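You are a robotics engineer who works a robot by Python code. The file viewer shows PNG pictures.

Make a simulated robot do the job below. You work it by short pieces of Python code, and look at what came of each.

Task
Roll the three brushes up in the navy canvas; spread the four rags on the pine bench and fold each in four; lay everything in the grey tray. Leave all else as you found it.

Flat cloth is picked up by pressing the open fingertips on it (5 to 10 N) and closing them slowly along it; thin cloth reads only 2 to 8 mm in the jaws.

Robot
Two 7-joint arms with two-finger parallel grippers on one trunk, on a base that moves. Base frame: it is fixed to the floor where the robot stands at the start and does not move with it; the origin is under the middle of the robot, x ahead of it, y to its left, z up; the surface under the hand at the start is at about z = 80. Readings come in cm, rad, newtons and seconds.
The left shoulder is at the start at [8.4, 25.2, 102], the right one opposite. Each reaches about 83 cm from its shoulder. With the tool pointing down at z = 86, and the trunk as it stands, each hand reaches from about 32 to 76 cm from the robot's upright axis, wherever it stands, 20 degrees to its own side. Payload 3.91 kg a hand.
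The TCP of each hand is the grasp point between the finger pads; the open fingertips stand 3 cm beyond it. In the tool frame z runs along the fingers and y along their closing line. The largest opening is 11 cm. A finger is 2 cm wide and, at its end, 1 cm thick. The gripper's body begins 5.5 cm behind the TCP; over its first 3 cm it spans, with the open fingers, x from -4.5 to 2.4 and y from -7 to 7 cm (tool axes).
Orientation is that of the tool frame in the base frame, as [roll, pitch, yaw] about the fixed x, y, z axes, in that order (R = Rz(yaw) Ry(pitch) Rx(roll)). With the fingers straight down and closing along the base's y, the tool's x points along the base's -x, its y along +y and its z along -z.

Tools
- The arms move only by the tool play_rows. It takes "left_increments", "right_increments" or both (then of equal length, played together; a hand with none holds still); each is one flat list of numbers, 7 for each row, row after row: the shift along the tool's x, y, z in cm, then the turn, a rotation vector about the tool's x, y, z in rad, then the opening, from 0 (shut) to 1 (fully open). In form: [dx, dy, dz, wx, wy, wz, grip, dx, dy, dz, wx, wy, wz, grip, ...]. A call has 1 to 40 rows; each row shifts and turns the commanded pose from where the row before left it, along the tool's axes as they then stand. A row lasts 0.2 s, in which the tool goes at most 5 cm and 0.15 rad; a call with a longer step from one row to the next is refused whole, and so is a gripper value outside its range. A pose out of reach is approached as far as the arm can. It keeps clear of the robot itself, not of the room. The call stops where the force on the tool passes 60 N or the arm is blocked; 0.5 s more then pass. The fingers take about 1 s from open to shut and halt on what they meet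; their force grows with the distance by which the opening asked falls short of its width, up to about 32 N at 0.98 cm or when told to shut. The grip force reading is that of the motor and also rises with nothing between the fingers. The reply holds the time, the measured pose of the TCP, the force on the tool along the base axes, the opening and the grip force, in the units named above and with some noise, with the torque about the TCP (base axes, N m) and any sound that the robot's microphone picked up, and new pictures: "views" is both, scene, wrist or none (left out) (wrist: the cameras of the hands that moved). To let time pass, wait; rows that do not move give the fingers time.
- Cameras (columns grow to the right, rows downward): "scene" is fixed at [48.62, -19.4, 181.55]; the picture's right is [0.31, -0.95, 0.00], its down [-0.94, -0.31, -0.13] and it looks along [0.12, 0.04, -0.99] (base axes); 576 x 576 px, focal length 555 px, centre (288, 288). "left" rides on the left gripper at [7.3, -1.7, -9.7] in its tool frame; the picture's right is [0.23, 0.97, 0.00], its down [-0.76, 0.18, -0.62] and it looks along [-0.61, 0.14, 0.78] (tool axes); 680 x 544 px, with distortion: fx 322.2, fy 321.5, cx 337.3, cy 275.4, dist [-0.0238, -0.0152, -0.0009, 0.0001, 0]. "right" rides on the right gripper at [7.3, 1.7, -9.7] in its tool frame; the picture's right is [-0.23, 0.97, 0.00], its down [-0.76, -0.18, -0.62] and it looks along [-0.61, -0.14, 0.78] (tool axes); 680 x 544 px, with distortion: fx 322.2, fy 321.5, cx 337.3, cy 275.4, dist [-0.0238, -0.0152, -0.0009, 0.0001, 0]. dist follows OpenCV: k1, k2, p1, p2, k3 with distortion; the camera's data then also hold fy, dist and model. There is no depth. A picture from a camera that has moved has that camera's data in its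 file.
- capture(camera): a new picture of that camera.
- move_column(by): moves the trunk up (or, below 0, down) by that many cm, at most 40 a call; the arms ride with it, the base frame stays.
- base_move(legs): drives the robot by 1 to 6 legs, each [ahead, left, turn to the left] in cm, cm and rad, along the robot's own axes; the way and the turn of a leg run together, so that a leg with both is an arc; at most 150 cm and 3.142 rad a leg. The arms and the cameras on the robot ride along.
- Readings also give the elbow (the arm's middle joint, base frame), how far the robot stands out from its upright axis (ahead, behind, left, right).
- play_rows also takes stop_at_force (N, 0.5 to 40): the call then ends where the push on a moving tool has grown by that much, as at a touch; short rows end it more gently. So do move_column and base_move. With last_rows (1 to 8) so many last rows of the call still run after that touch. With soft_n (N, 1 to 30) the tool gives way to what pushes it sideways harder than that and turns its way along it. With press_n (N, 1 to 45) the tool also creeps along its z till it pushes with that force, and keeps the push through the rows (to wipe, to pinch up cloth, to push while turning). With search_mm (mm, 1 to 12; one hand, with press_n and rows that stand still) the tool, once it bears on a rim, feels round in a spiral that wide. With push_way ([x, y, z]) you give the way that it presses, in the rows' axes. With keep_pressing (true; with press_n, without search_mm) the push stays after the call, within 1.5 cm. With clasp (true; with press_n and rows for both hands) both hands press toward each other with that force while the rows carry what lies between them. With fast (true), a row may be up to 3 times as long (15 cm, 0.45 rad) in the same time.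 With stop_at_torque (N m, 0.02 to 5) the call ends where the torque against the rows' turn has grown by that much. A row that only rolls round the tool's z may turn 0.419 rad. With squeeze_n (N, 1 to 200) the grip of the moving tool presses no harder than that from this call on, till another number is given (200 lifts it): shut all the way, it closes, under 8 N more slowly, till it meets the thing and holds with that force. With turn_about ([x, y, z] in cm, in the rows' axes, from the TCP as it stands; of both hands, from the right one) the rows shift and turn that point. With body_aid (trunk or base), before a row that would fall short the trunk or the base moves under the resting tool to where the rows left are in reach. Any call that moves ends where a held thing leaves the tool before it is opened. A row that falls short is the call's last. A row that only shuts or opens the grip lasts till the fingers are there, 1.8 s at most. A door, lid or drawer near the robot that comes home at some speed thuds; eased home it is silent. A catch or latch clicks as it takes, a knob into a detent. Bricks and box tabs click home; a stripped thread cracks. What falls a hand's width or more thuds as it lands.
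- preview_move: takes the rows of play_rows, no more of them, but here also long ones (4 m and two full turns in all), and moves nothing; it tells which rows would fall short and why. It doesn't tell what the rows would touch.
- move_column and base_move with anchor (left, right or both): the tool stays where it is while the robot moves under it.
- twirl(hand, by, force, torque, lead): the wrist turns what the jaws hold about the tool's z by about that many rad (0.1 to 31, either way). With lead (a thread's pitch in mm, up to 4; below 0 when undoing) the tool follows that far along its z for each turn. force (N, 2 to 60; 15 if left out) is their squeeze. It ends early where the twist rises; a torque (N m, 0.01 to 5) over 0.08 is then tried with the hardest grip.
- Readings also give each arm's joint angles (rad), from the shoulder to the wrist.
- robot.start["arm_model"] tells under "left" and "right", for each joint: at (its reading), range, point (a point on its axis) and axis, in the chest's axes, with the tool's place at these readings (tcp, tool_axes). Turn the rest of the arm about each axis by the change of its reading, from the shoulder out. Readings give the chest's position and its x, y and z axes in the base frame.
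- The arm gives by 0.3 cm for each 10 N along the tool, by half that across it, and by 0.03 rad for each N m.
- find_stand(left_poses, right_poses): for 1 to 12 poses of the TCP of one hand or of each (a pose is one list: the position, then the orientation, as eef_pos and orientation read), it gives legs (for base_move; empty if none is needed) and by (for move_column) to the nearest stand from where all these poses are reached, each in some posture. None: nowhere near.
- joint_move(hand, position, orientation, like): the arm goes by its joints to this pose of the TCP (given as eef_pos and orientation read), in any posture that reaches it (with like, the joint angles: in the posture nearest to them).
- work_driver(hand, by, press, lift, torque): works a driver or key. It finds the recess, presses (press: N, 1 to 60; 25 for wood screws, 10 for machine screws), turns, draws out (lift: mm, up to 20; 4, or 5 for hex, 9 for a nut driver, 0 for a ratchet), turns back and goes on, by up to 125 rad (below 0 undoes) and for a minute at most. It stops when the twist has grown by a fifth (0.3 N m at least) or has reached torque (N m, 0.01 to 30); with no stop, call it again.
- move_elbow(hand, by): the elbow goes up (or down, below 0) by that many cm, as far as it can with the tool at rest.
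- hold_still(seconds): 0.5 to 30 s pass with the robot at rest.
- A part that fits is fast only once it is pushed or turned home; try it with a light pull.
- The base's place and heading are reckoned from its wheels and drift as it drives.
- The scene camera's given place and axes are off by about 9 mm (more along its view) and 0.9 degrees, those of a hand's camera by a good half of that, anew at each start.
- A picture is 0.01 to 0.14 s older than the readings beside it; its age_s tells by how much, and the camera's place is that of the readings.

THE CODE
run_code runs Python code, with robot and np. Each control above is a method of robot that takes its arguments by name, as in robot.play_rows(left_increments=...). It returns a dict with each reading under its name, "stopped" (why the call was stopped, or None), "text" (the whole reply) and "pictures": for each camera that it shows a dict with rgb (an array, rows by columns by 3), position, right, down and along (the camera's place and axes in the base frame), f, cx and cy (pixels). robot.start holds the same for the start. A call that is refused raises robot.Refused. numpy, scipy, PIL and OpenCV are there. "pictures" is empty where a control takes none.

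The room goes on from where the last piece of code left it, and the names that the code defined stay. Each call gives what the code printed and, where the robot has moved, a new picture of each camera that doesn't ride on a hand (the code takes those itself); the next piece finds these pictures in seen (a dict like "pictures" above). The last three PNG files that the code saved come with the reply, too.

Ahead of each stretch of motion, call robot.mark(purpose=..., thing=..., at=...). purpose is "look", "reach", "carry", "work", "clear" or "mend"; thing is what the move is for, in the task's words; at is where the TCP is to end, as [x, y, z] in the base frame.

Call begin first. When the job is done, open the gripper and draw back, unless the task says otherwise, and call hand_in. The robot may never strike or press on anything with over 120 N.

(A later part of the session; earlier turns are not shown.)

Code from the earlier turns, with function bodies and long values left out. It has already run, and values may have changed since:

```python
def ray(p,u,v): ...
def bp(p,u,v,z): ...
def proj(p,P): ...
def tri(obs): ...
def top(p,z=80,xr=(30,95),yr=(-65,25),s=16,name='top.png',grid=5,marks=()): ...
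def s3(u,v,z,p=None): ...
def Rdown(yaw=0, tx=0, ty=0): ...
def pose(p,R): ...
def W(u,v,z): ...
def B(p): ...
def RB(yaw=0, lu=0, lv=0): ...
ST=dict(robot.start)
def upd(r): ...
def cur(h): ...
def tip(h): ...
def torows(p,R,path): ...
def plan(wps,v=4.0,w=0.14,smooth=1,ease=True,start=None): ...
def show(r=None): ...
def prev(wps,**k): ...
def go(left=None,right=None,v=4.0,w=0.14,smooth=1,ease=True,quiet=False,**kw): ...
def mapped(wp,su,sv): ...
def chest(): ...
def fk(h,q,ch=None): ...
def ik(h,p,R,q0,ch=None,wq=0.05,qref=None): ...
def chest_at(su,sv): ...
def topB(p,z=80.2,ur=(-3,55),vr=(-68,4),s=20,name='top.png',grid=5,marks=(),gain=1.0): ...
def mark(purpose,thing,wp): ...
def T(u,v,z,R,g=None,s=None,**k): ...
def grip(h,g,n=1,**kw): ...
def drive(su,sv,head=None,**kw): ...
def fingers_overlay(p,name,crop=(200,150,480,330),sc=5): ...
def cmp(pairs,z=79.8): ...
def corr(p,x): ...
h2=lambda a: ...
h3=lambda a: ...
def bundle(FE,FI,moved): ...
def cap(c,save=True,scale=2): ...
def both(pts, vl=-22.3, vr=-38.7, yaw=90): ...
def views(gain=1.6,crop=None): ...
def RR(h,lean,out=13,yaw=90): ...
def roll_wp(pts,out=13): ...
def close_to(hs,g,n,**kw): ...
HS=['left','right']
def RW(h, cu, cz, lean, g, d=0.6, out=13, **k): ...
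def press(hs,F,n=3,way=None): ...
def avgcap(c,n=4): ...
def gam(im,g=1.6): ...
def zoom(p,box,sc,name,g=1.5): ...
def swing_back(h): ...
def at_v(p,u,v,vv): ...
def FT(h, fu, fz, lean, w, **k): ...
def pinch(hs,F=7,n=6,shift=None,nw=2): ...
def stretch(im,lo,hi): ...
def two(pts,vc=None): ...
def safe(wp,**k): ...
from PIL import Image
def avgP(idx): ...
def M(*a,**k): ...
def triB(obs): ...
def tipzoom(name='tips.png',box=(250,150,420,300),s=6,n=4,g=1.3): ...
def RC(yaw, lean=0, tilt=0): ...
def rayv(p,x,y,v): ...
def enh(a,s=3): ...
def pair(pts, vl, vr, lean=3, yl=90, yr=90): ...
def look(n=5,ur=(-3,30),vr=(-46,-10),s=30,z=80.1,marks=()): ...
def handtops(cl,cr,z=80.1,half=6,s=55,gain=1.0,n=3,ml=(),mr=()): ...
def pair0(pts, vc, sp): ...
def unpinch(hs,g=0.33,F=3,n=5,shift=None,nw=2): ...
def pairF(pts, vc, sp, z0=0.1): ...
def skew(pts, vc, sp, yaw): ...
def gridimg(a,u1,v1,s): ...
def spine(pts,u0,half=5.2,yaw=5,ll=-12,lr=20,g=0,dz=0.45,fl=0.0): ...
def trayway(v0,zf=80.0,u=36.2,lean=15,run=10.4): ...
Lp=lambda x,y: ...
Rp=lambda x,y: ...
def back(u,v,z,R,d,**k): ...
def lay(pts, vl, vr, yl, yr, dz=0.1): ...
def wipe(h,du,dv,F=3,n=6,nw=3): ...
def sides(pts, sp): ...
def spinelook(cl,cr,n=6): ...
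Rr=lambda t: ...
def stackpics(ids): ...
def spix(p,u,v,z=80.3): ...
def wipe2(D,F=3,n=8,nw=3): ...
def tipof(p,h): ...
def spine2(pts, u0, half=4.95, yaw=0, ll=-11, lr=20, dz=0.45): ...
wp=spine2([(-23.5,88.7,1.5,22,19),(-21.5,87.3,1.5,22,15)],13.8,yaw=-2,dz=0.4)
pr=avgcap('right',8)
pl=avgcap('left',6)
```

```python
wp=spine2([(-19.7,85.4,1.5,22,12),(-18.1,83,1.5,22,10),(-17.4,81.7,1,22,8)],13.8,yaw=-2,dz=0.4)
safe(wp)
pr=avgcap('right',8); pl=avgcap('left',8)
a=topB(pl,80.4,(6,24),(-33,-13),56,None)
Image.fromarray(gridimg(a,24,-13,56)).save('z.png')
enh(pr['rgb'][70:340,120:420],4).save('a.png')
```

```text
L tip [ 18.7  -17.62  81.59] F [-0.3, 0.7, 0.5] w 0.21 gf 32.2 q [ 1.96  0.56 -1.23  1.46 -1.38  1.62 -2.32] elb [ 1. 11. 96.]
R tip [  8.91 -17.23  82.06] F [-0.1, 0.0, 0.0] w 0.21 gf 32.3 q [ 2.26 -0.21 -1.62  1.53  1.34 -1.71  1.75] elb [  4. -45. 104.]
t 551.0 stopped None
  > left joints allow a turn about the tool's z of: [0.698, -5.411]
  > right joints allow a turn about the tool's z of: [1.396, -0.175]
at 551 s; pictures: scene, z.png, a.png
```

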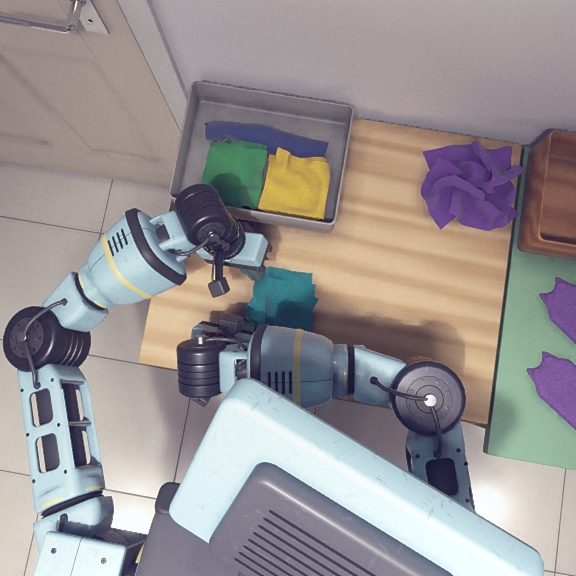

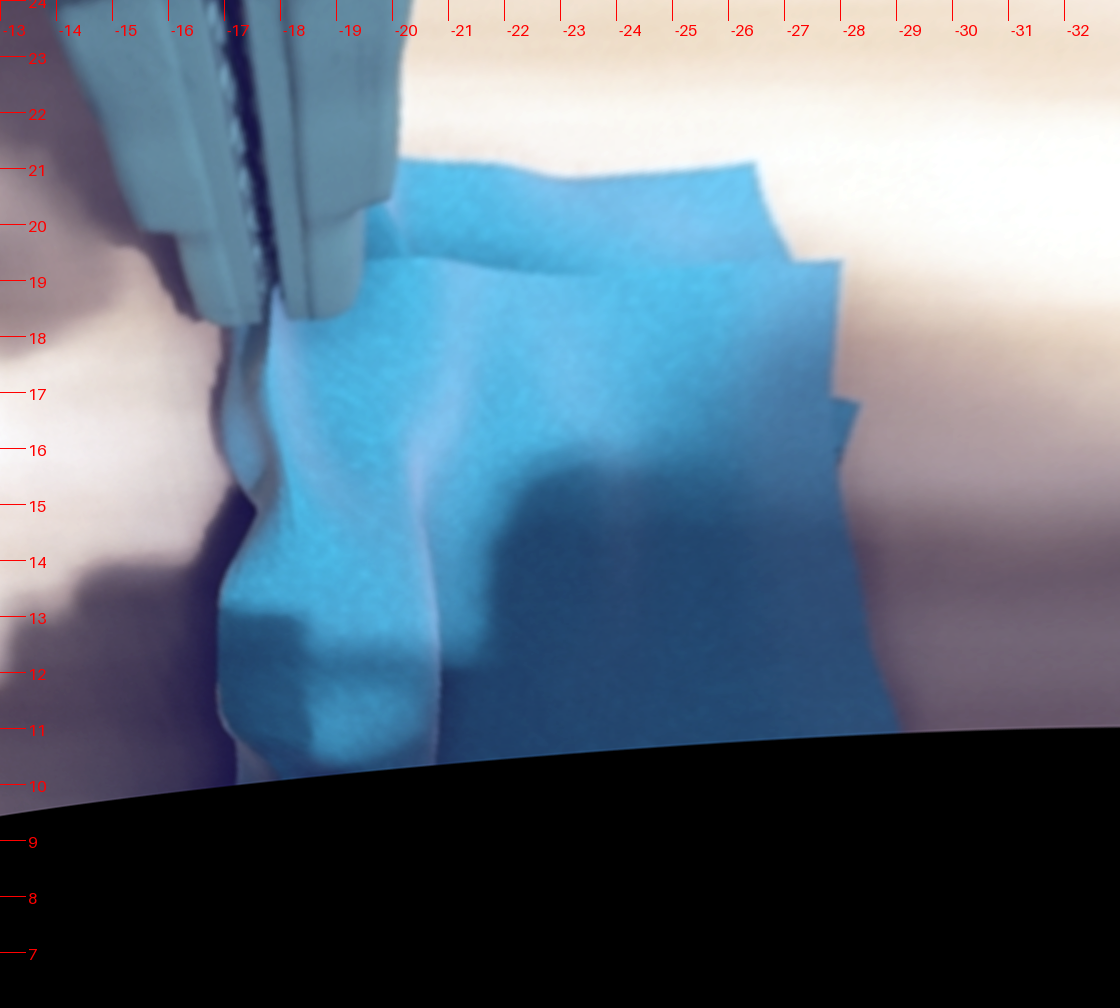

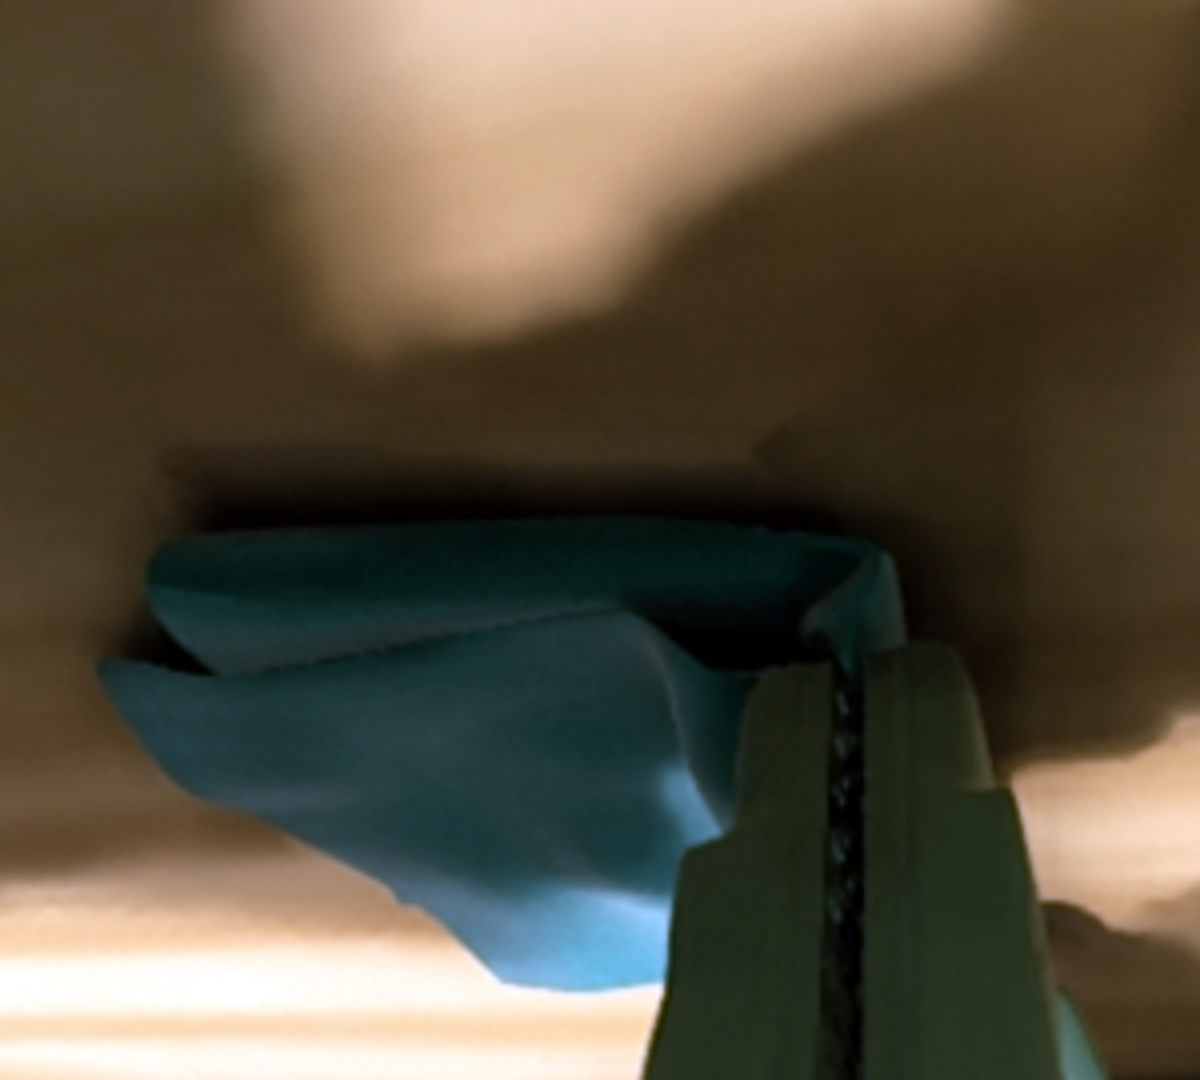

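```python
w=spine2([(-17.3,81.8,0.5,22,8,0.2),(-16.8,84.5,2,20,4,0.25)],13.8,yaw=-2,dz=0.4)
for h in HS: w[h][0]['n']=3
w['left']+=[T(18.5,-17.5,86,RC(0,-8,8),g=.33),T(14,-18.3,85.5,RC(0,0),g=.34)]
w['right']+=[T(8,-30,89,RB(0,-14,-8)),T(16,-46,90,RC(0,12),g=.31)]
mark('clear','teal rag',w['left'][-1])
safe(w)
pl,pr=views()
handtops((14,-22),None,z=80.8,half=9,s=55,gain=1.3)
look(ur=(26,54),vr=(-66,-36),s=36)
```

```text
L tip [ 14.   -18.28  85.65] F [-0.4, 0.5, 0.5] w 3.66 gf 0.1 q [ 2.19  0.53 -1.41  1.79 -1.52  1.73 -1.87] elb [  2.  10. 103.]
R tip [ 16.15 -46.05  89.99] F [-0.3, 0.1, -0.4] w 3.39 gf 0.0 q [ 2.26  0.69 -1.38  1.92  1.52 -1.71  1.22] elb [ -1. -74. 105.]
t 554.7 stopped None
  > left joints allow a turn about the tool's z of: [1.047, -4.887]
  > right joints allow a turn about the tool's z of: [1.745, -4.189]
at 555 s; pictures: scene, hands.png, ht.png, top.png
```

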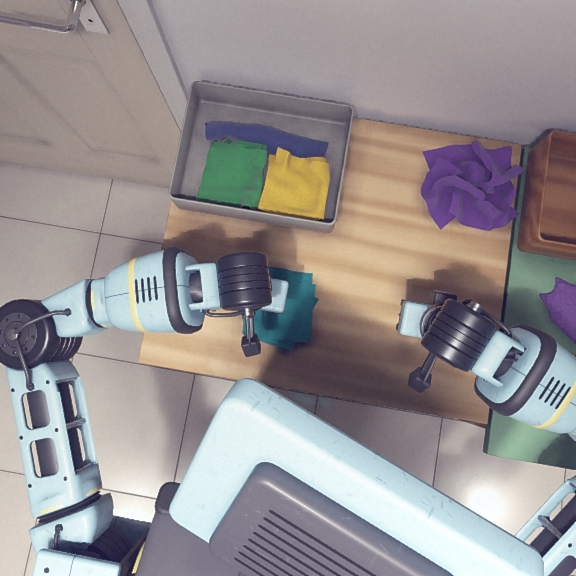

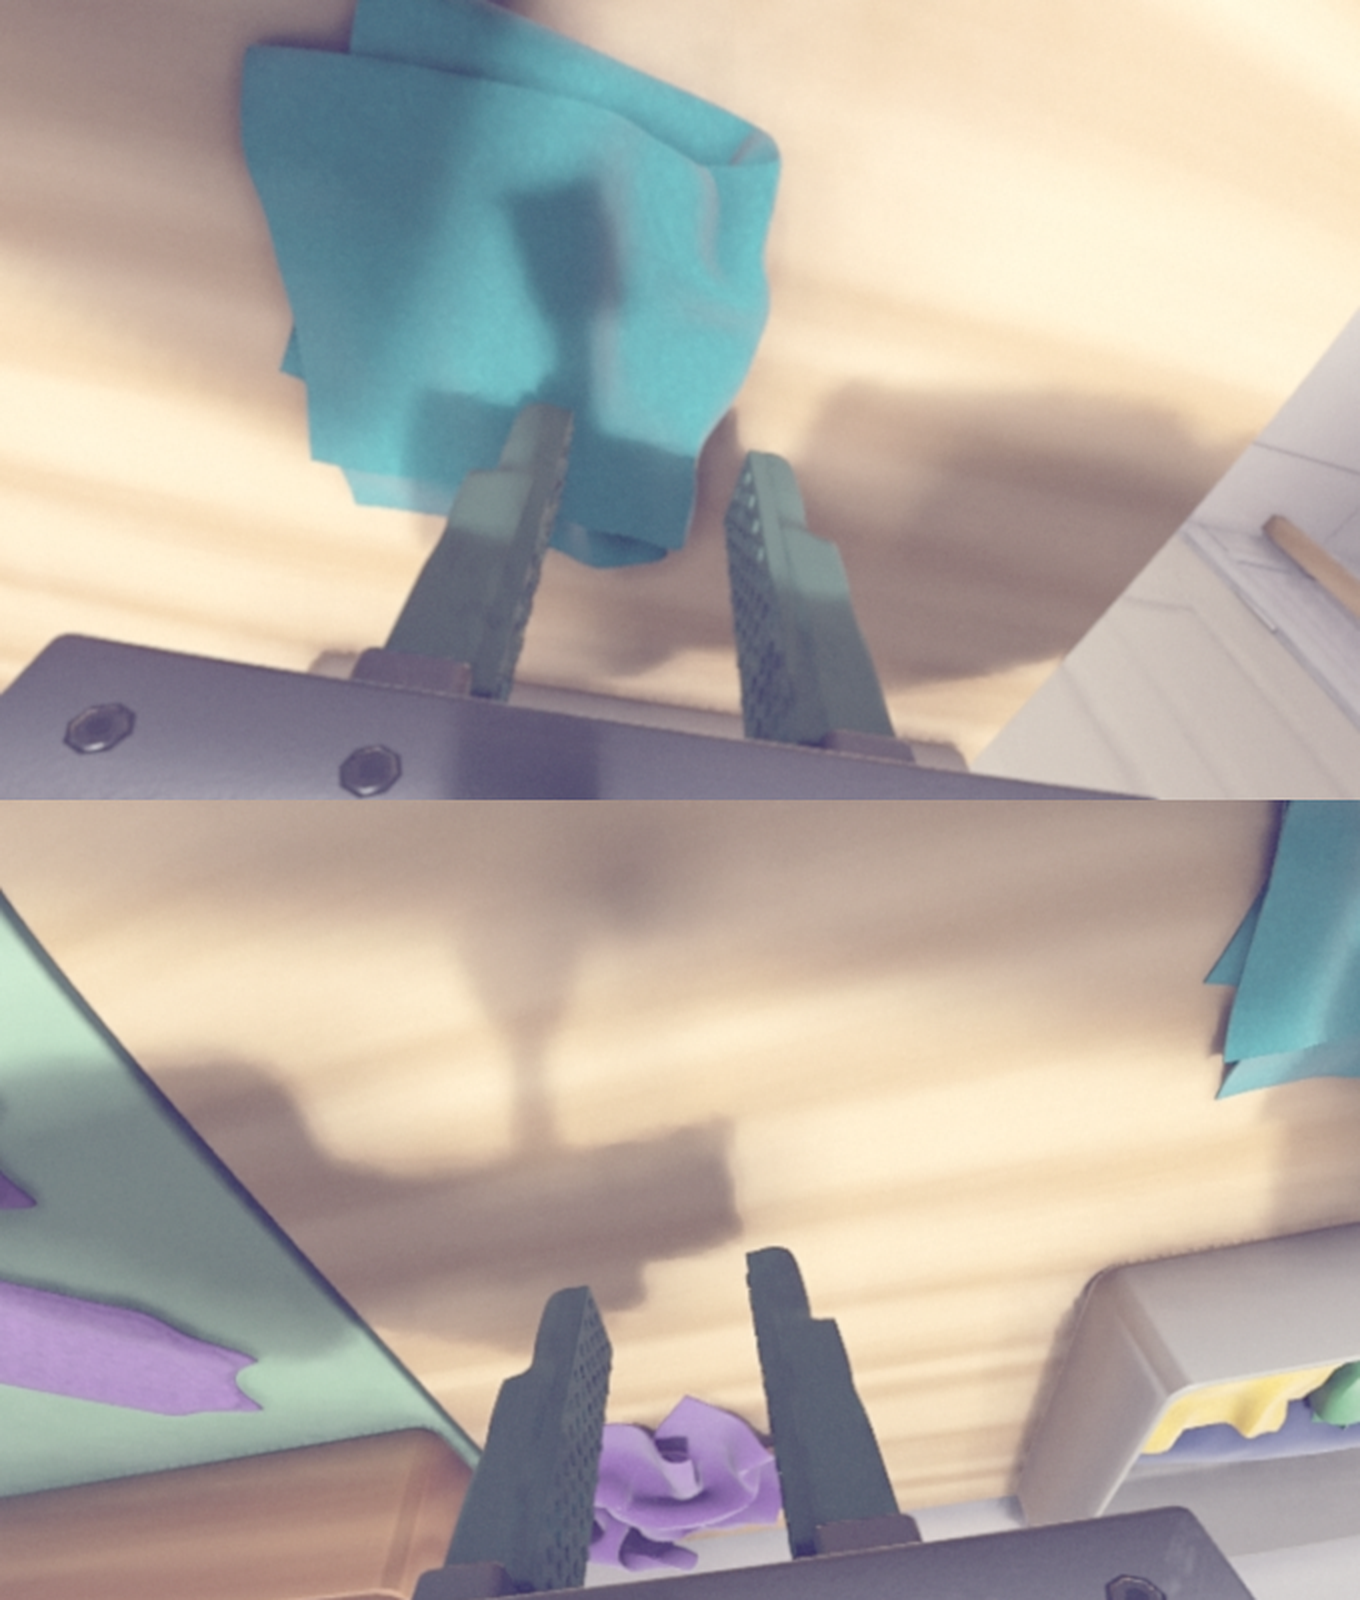

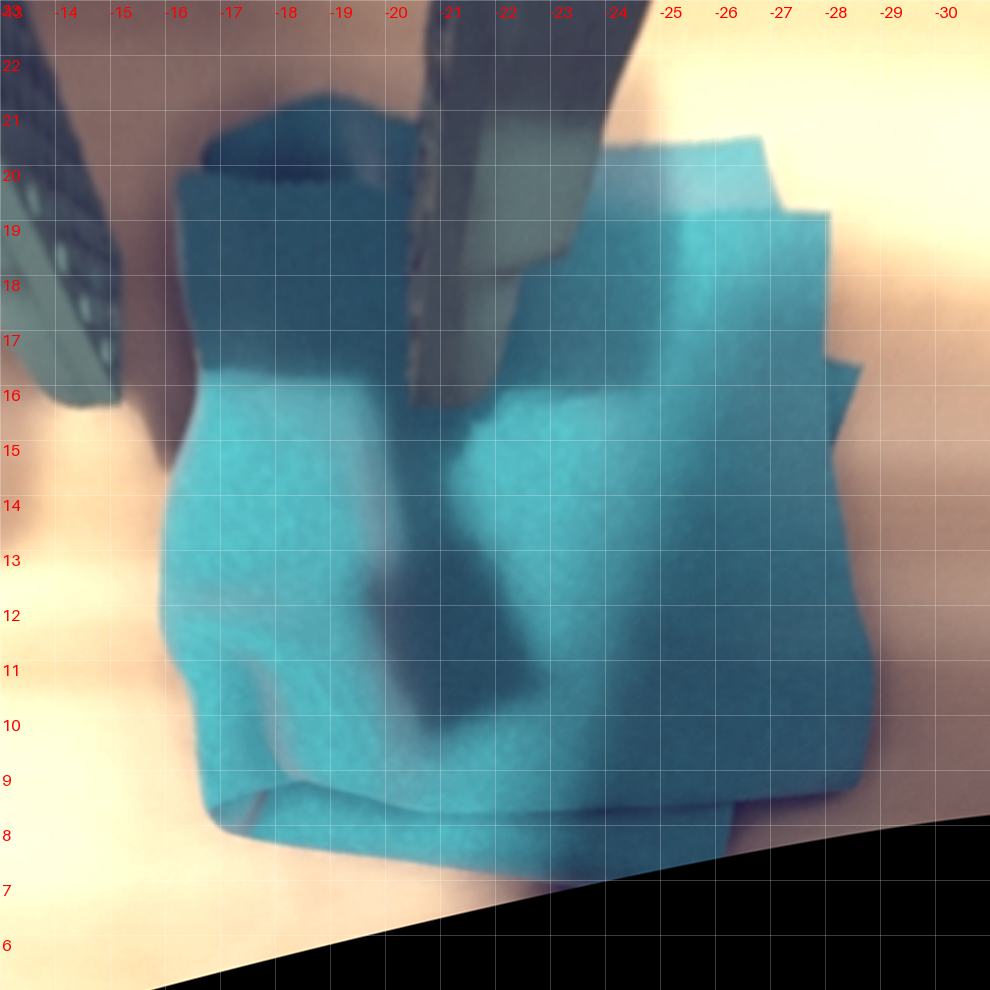

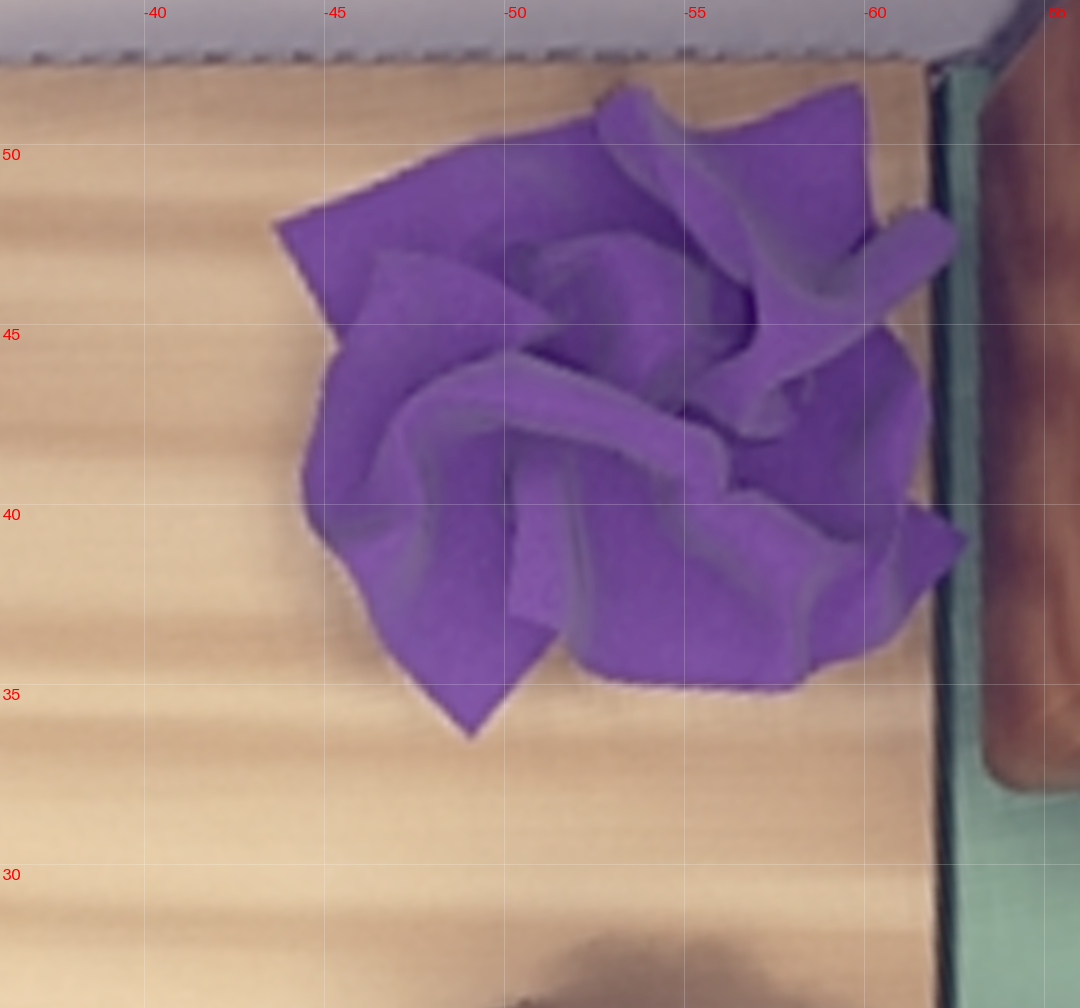

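```python
wp={'left':[T(14,-17.5,83.6,RC(0,4),g=.34,s=2),T(13.9,-17.5,81.0,RC(0,6),g=.34,s=1.2)]}
mark('reach','teal rag',wp['left'][-1])
safe(wp,stop_at_force=6)
pinch(['left'],F=5,n=7,nw=2,shift={'left':(0,-1.6)})
r=grip('left',0.0,n=2,squeeze_n=25); show(r)
p0=avgcap('left',3)
if ST['left_grip_width']>0.25:
    wp={'left':[T(14,-21,86,RC(0,6),g=0,s=2),T(15.5,-23.5,94,RC(0,7),g=0,s=3)]}
    mark('carry','teal rag',wp['left'][-1])
    safe(wp)
pl=avgcap('left',5); pr=avgcap('right',5)
Image.fromarray(np.vstack([np.array(enh(p['rgb'][0:340,100:560],2.5)) for p in (p0,pl)])).save('a.png')
enh(pr['rgb'][0:400,380:680],3).save('b.png')
```

```text
L tip [ 13.93 -17.56  80.88] F [-0.3, 0.0, 0.7] w 3.66 gf 0.0 q [ 2.12  0.58 -1.47  1.91 -1.7   1.63 -1.83] elb [  1.  11. 100.]
R tip [ 16.12 -46.01  89.97] F [-0.2, 0.0, -0.4] w 3.39 gf 0.0 q [ 2.26  0.69 -1.38  1.92  1.52 -1.71  1.22] elb [ -1. -74. 105.]
t 557.2 stopped None
  > left joints allow a turn about the tool's z of: [1.047, -4.887]
L tip [ 13.99 -19.05  80.19] F [-0.5, 2.2, 5.5] w 0.36 gf 31.5 q [ 2.11  0.53 -1.48  1.88 -1.71  1.63 -1.81] elb [  2.  10. 100.]
R tip [ 16.11 -46.    89.97] F [-0.2, -0.1, -0.4] w 3.39 gf 0.1 q [ 2.26  0.69 -1.38  1.92  1.52 -1.71  1.22] elb [ -1. -74. 105.]
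t 559.3 stopped None
  > left joints allow a turn about the tool's z of: [1.222, -4.887]
L tip [ 13.98 -19.05  80.19] F [-0.5, 2.3, 5.7] w 0.36 gf 31.8 q [ 2.11  0.53 -1.48  1.88 -1.71  1.63 -1.81] elb [  2.  10. 100.]
R tip [ 16.08 -46.01  89.95] F [-0.2, 0.0, -0.4] w 3.39 gf 0.0 q [ 2.26  0.69 -1.38  1.92  1.52 -1.71  1.22] elb [ -1. -74. 105.]
t 559.8 stopped None
  > left joints allow a turn about the tool's z of: [1.222, -4.887]
L tip [ 15.45 -23.62  93.74] F [-0.4, 0.5, 0.4] w 0.36 gf 31.8 q [ 2.38  0.36 -1.4   1.67 -1.48  1.76 -1.83] elb [  3.   5. 108.]
R tip [ 16.09 -46.02  89.9 ] F [-0.3, -0.2, -0.6] w 3.39 gf 0.1 q [ 2.27  0.69 -1.38  1.92  1.52 -1.71  1.22] elb [ -1. -74. 105.]
t 562.1 stopped None
  > left joints allow a turn about the tool's z of: [1.047, -4.887]
at 563 s; pictures: scene, a.png, b.png
```

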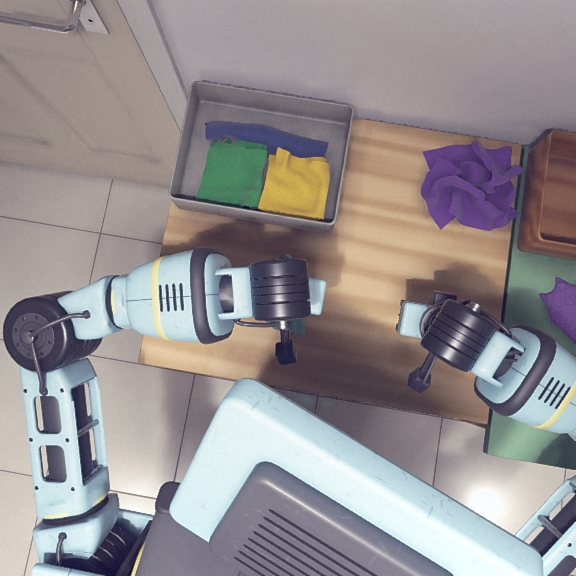

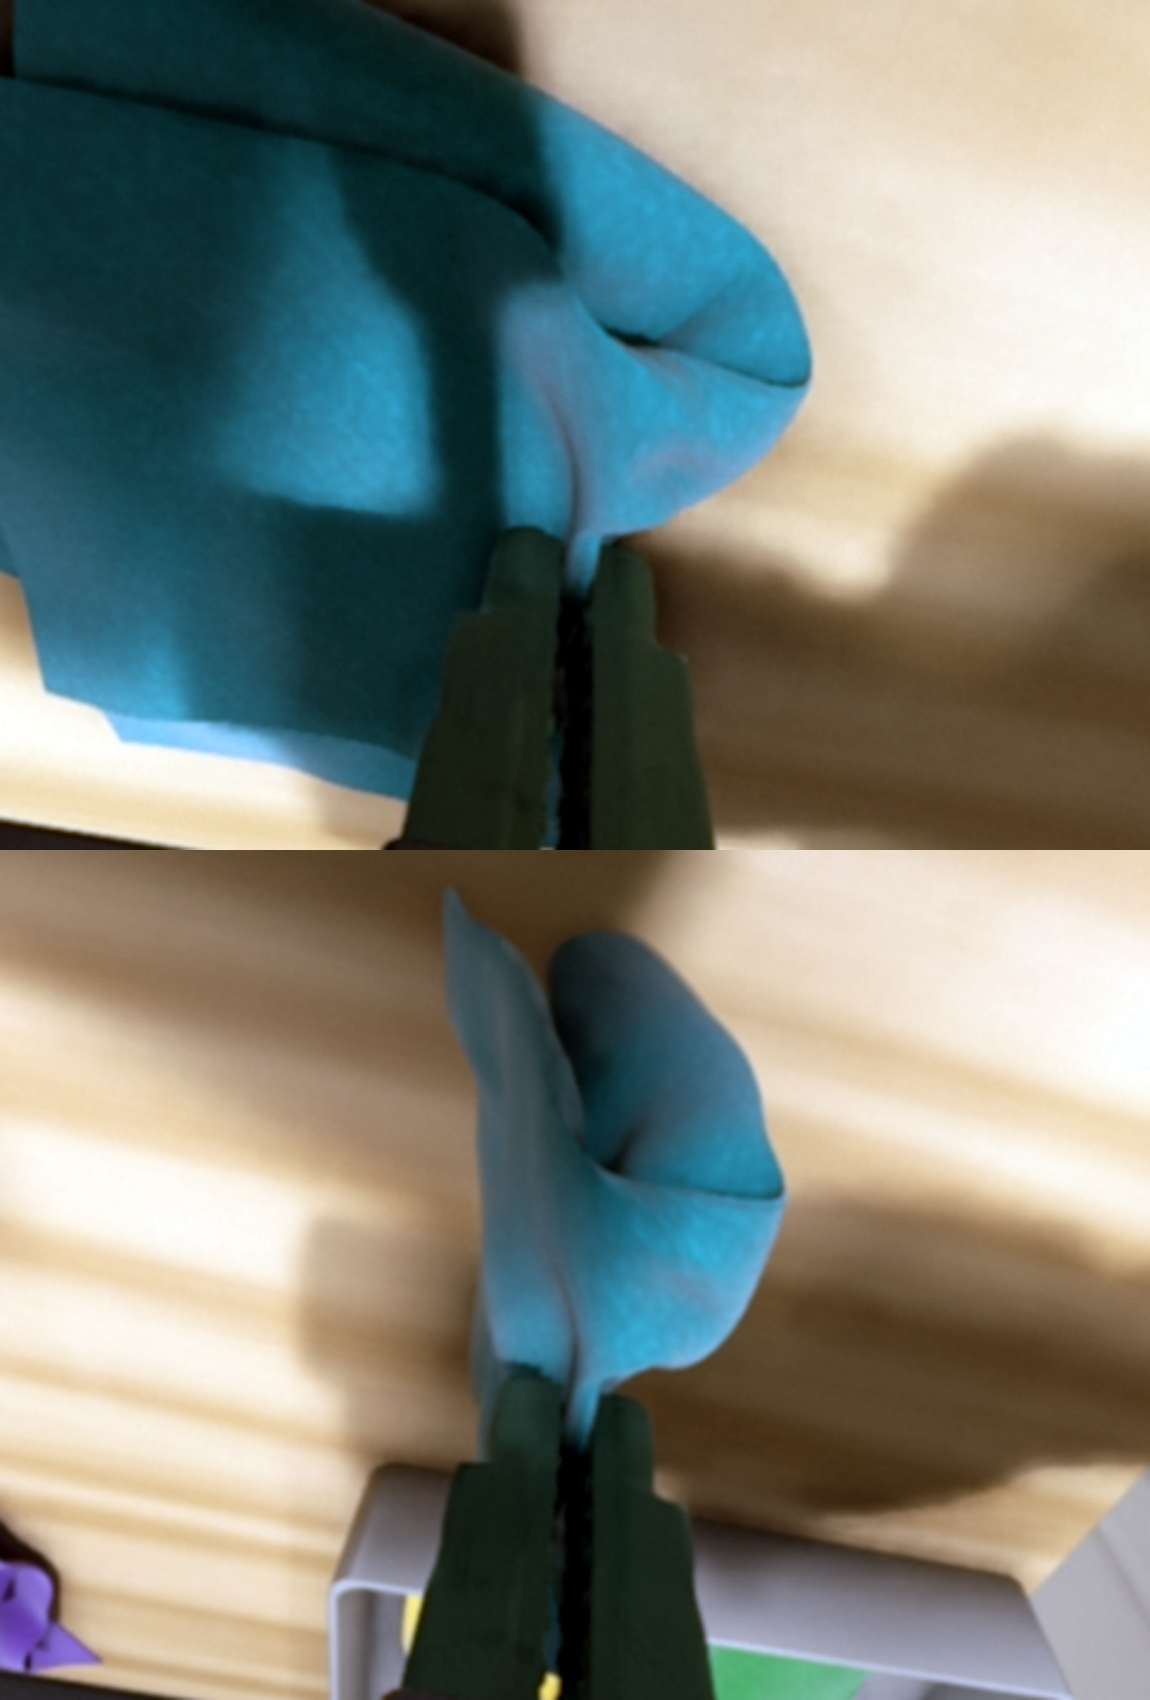

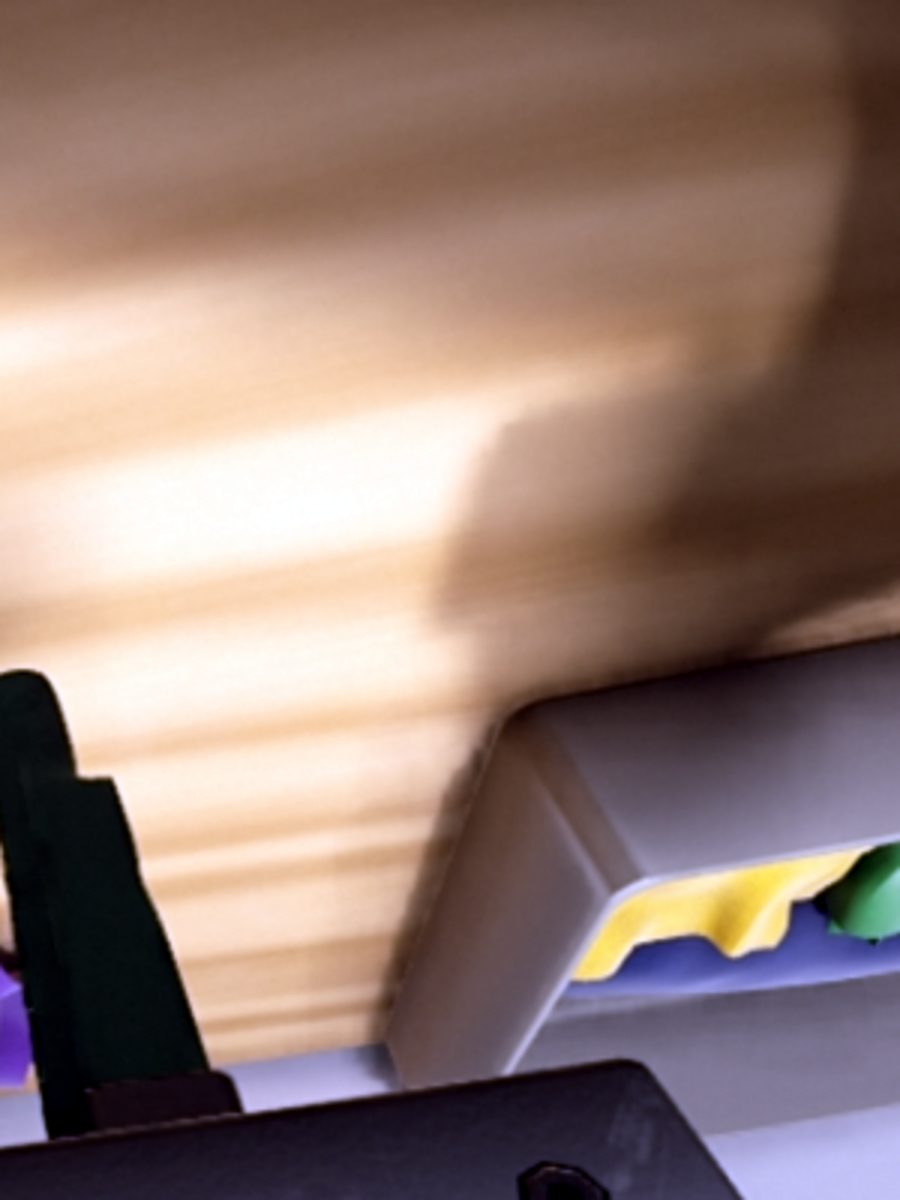

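```python
for z in (83,84): print(z,B(bp(pl,280,15,z)),B(bp(pl,340,34,z)))
zf=81.8
for lean in (15,18,21):
    Rt=lambda t:RB(0,-lean,t)
    wp={'left':[T(24,-23,98.5,RB(0,-12,5),g=0,s=3.5),T(34.3,-23.3,98.5,Rt(10),g=0,s=3),T(36.6,-23.8,96,Rt(10),g=0,s=2),T(36.7,-24.9,93.2,Rt(10),g=0,s=1.5),
     T(36.7,-24.4,zf+9.6,Rt(12),g=0,s=1.3),T(36.7,-21.5,zf+7.3,Rt(14),g=0,s=1.8),T(36.7,-18.4,zf+3.6,Rt(14),g=0,s=1.8),T(36.7,-17.2,zf+1.7,Rt(10),g=0,s=1)]}
    print(lean,prev(wp)[:200])
```

```text
83 [  9.82 -28.01  83.  ] [  9.93 -24.62  83.  ]
84 [  9.69 -27.86  84.  ] [  9.8  -24.63  84.  ]
15 every row is in reach
18 every row is in reach
21 every row is in reach
at 564 s; pictures: scene
```

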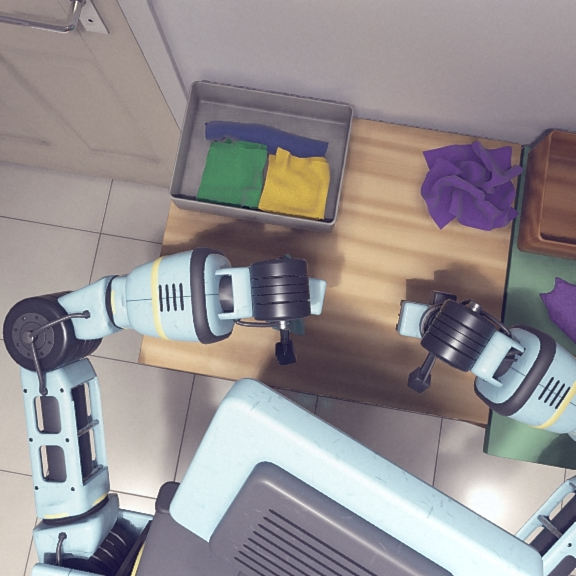

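```python
lean=15
Rt=lambda t:RB(0,-lean,t)
wp={'left':[T(24,-22.5,98.7,RB(0,-12,3),g=0,s=3.5),T(34.3,-22.2,98.7,Rt(5),g=0,s=3),T(36.4,-22.6,96,Rt(6),g=0,s=2),T(36.5,-24.0,93.2,Rt(8),g=0,s=1.5),
     T(36.5,-23.6,zf+9.4,Rt(11),g=0,s=1.3),T(36.5,-21,zf+7.2,Rt(14),g=0,s=1.8),T(36.5,-18.4,zf+3.8,Rt(14),g=0,s=1.8),T(36.5,-17.4,zf+1.9,Rt(10),g=0,s=1)]}
mark('carry','teal rag',wp['left'][-1])
safe(wp)
pl,pr=views()
look(ur=(26,54),vr=(-32,4),s=28)
```

```text
L tip [ 36.49 -17.39  83.82] F [-0.5, 0.0, 0.1] w 0.36 gf 32.0 q [ 2.17  0.29 -1.42  0.94 -1.68  1.36 -2.5 ] elb [  5.   2. 102.]
R tip [ 16.09 -46.04  89.98] F [0.0, 0.0, -0.2] w 3.39 gf 0.1 q [ 2.27  0.69 -1.38  1.92  1.52 -1.71  1.22] elb [ -1. -74. 105.]
t 569.4 stopped None
  > left joints allow a turn about the tool's z of: [0.349, -5.585]
at 569 s; pictures: scene, hands.png, top.png
```

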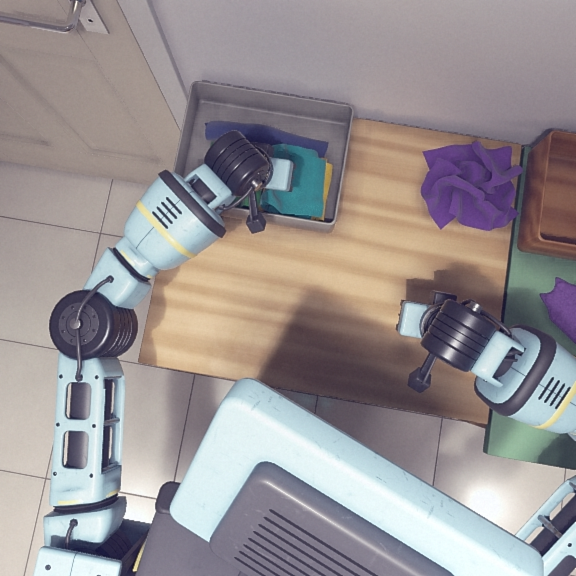

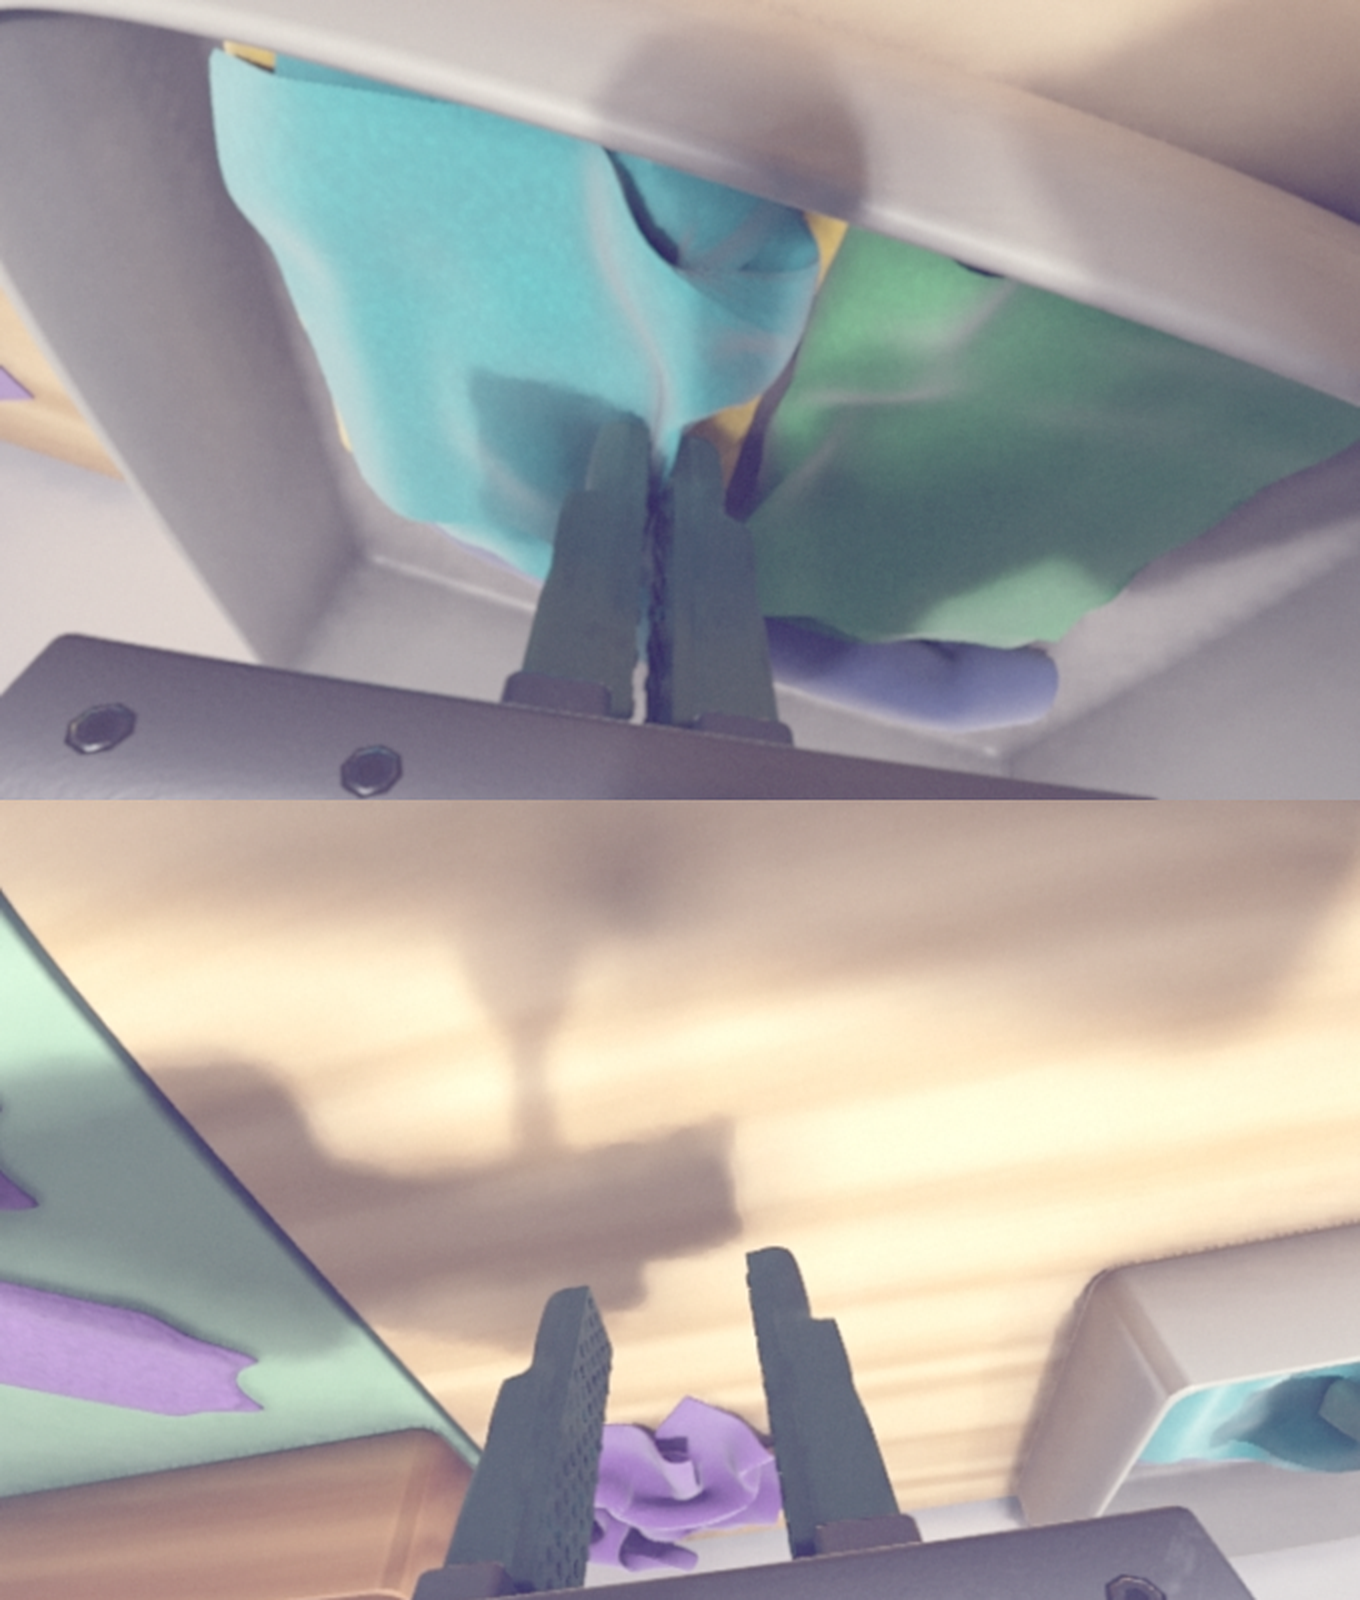

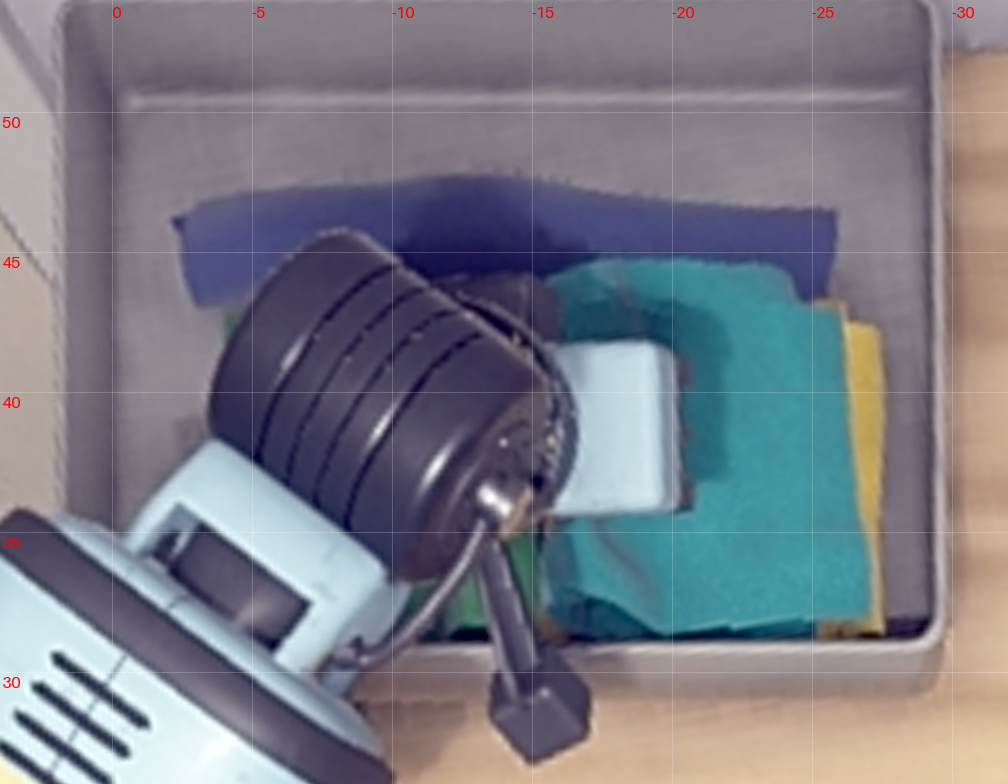

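```python
Rp=RC(-46,12)
wp={'left':[T(36.4,-17.1,83.8,Rt(10),g=.15,n=3),T(35.6,-16.6,87.5,Rt(8),g=.2,s=2),T(32,-15.5,92,RB(8,-12,6),g=.25,s=3),T(22,-17,92,RB(60,0,8),g=.31)],
    'right':[None,None,T(22,-46,89.5,RC(-14,12),g=.31),back(35.6,-47.9,80.3,Rp,5.2,g=.31)]}
mark('clear','teal rag',wp['left'][-1])
safe(wp)
pl,pr=views()
handtops(None,(37,-48),z=80.1,half=7,s=70,gain=1.3,n=6)
look(ur=(26,54),vr=(-48,4),s=26)
```

```text
L tip [ 21.98 -16.96  91.99] F [-0.3, 0.2, 0.3] w 3.33 gf 0.1 q [ 2.29  0.48 -1.38  1.42 -1.43  1.71 -1.12] elb [  2.   9. 106.]
R tip [ 34.83 -47.17  85.31] F [-0.1, -0.1, -0.2] w 3.39 gf 0.0 q [ 2.22  0.22 -1.47  0.83  1.32 -1.65  1.4 ] elb [  5. -59. 104.]
t 572.9 stopped None
  > left joints allow a turn about the tool's z of: [1.745, -4.189]
  > right joints allow a turn about the tool's z of: [1.571, -4.363]
at 573 s; pictures: scene, hands.png, ht.png, top.png
```

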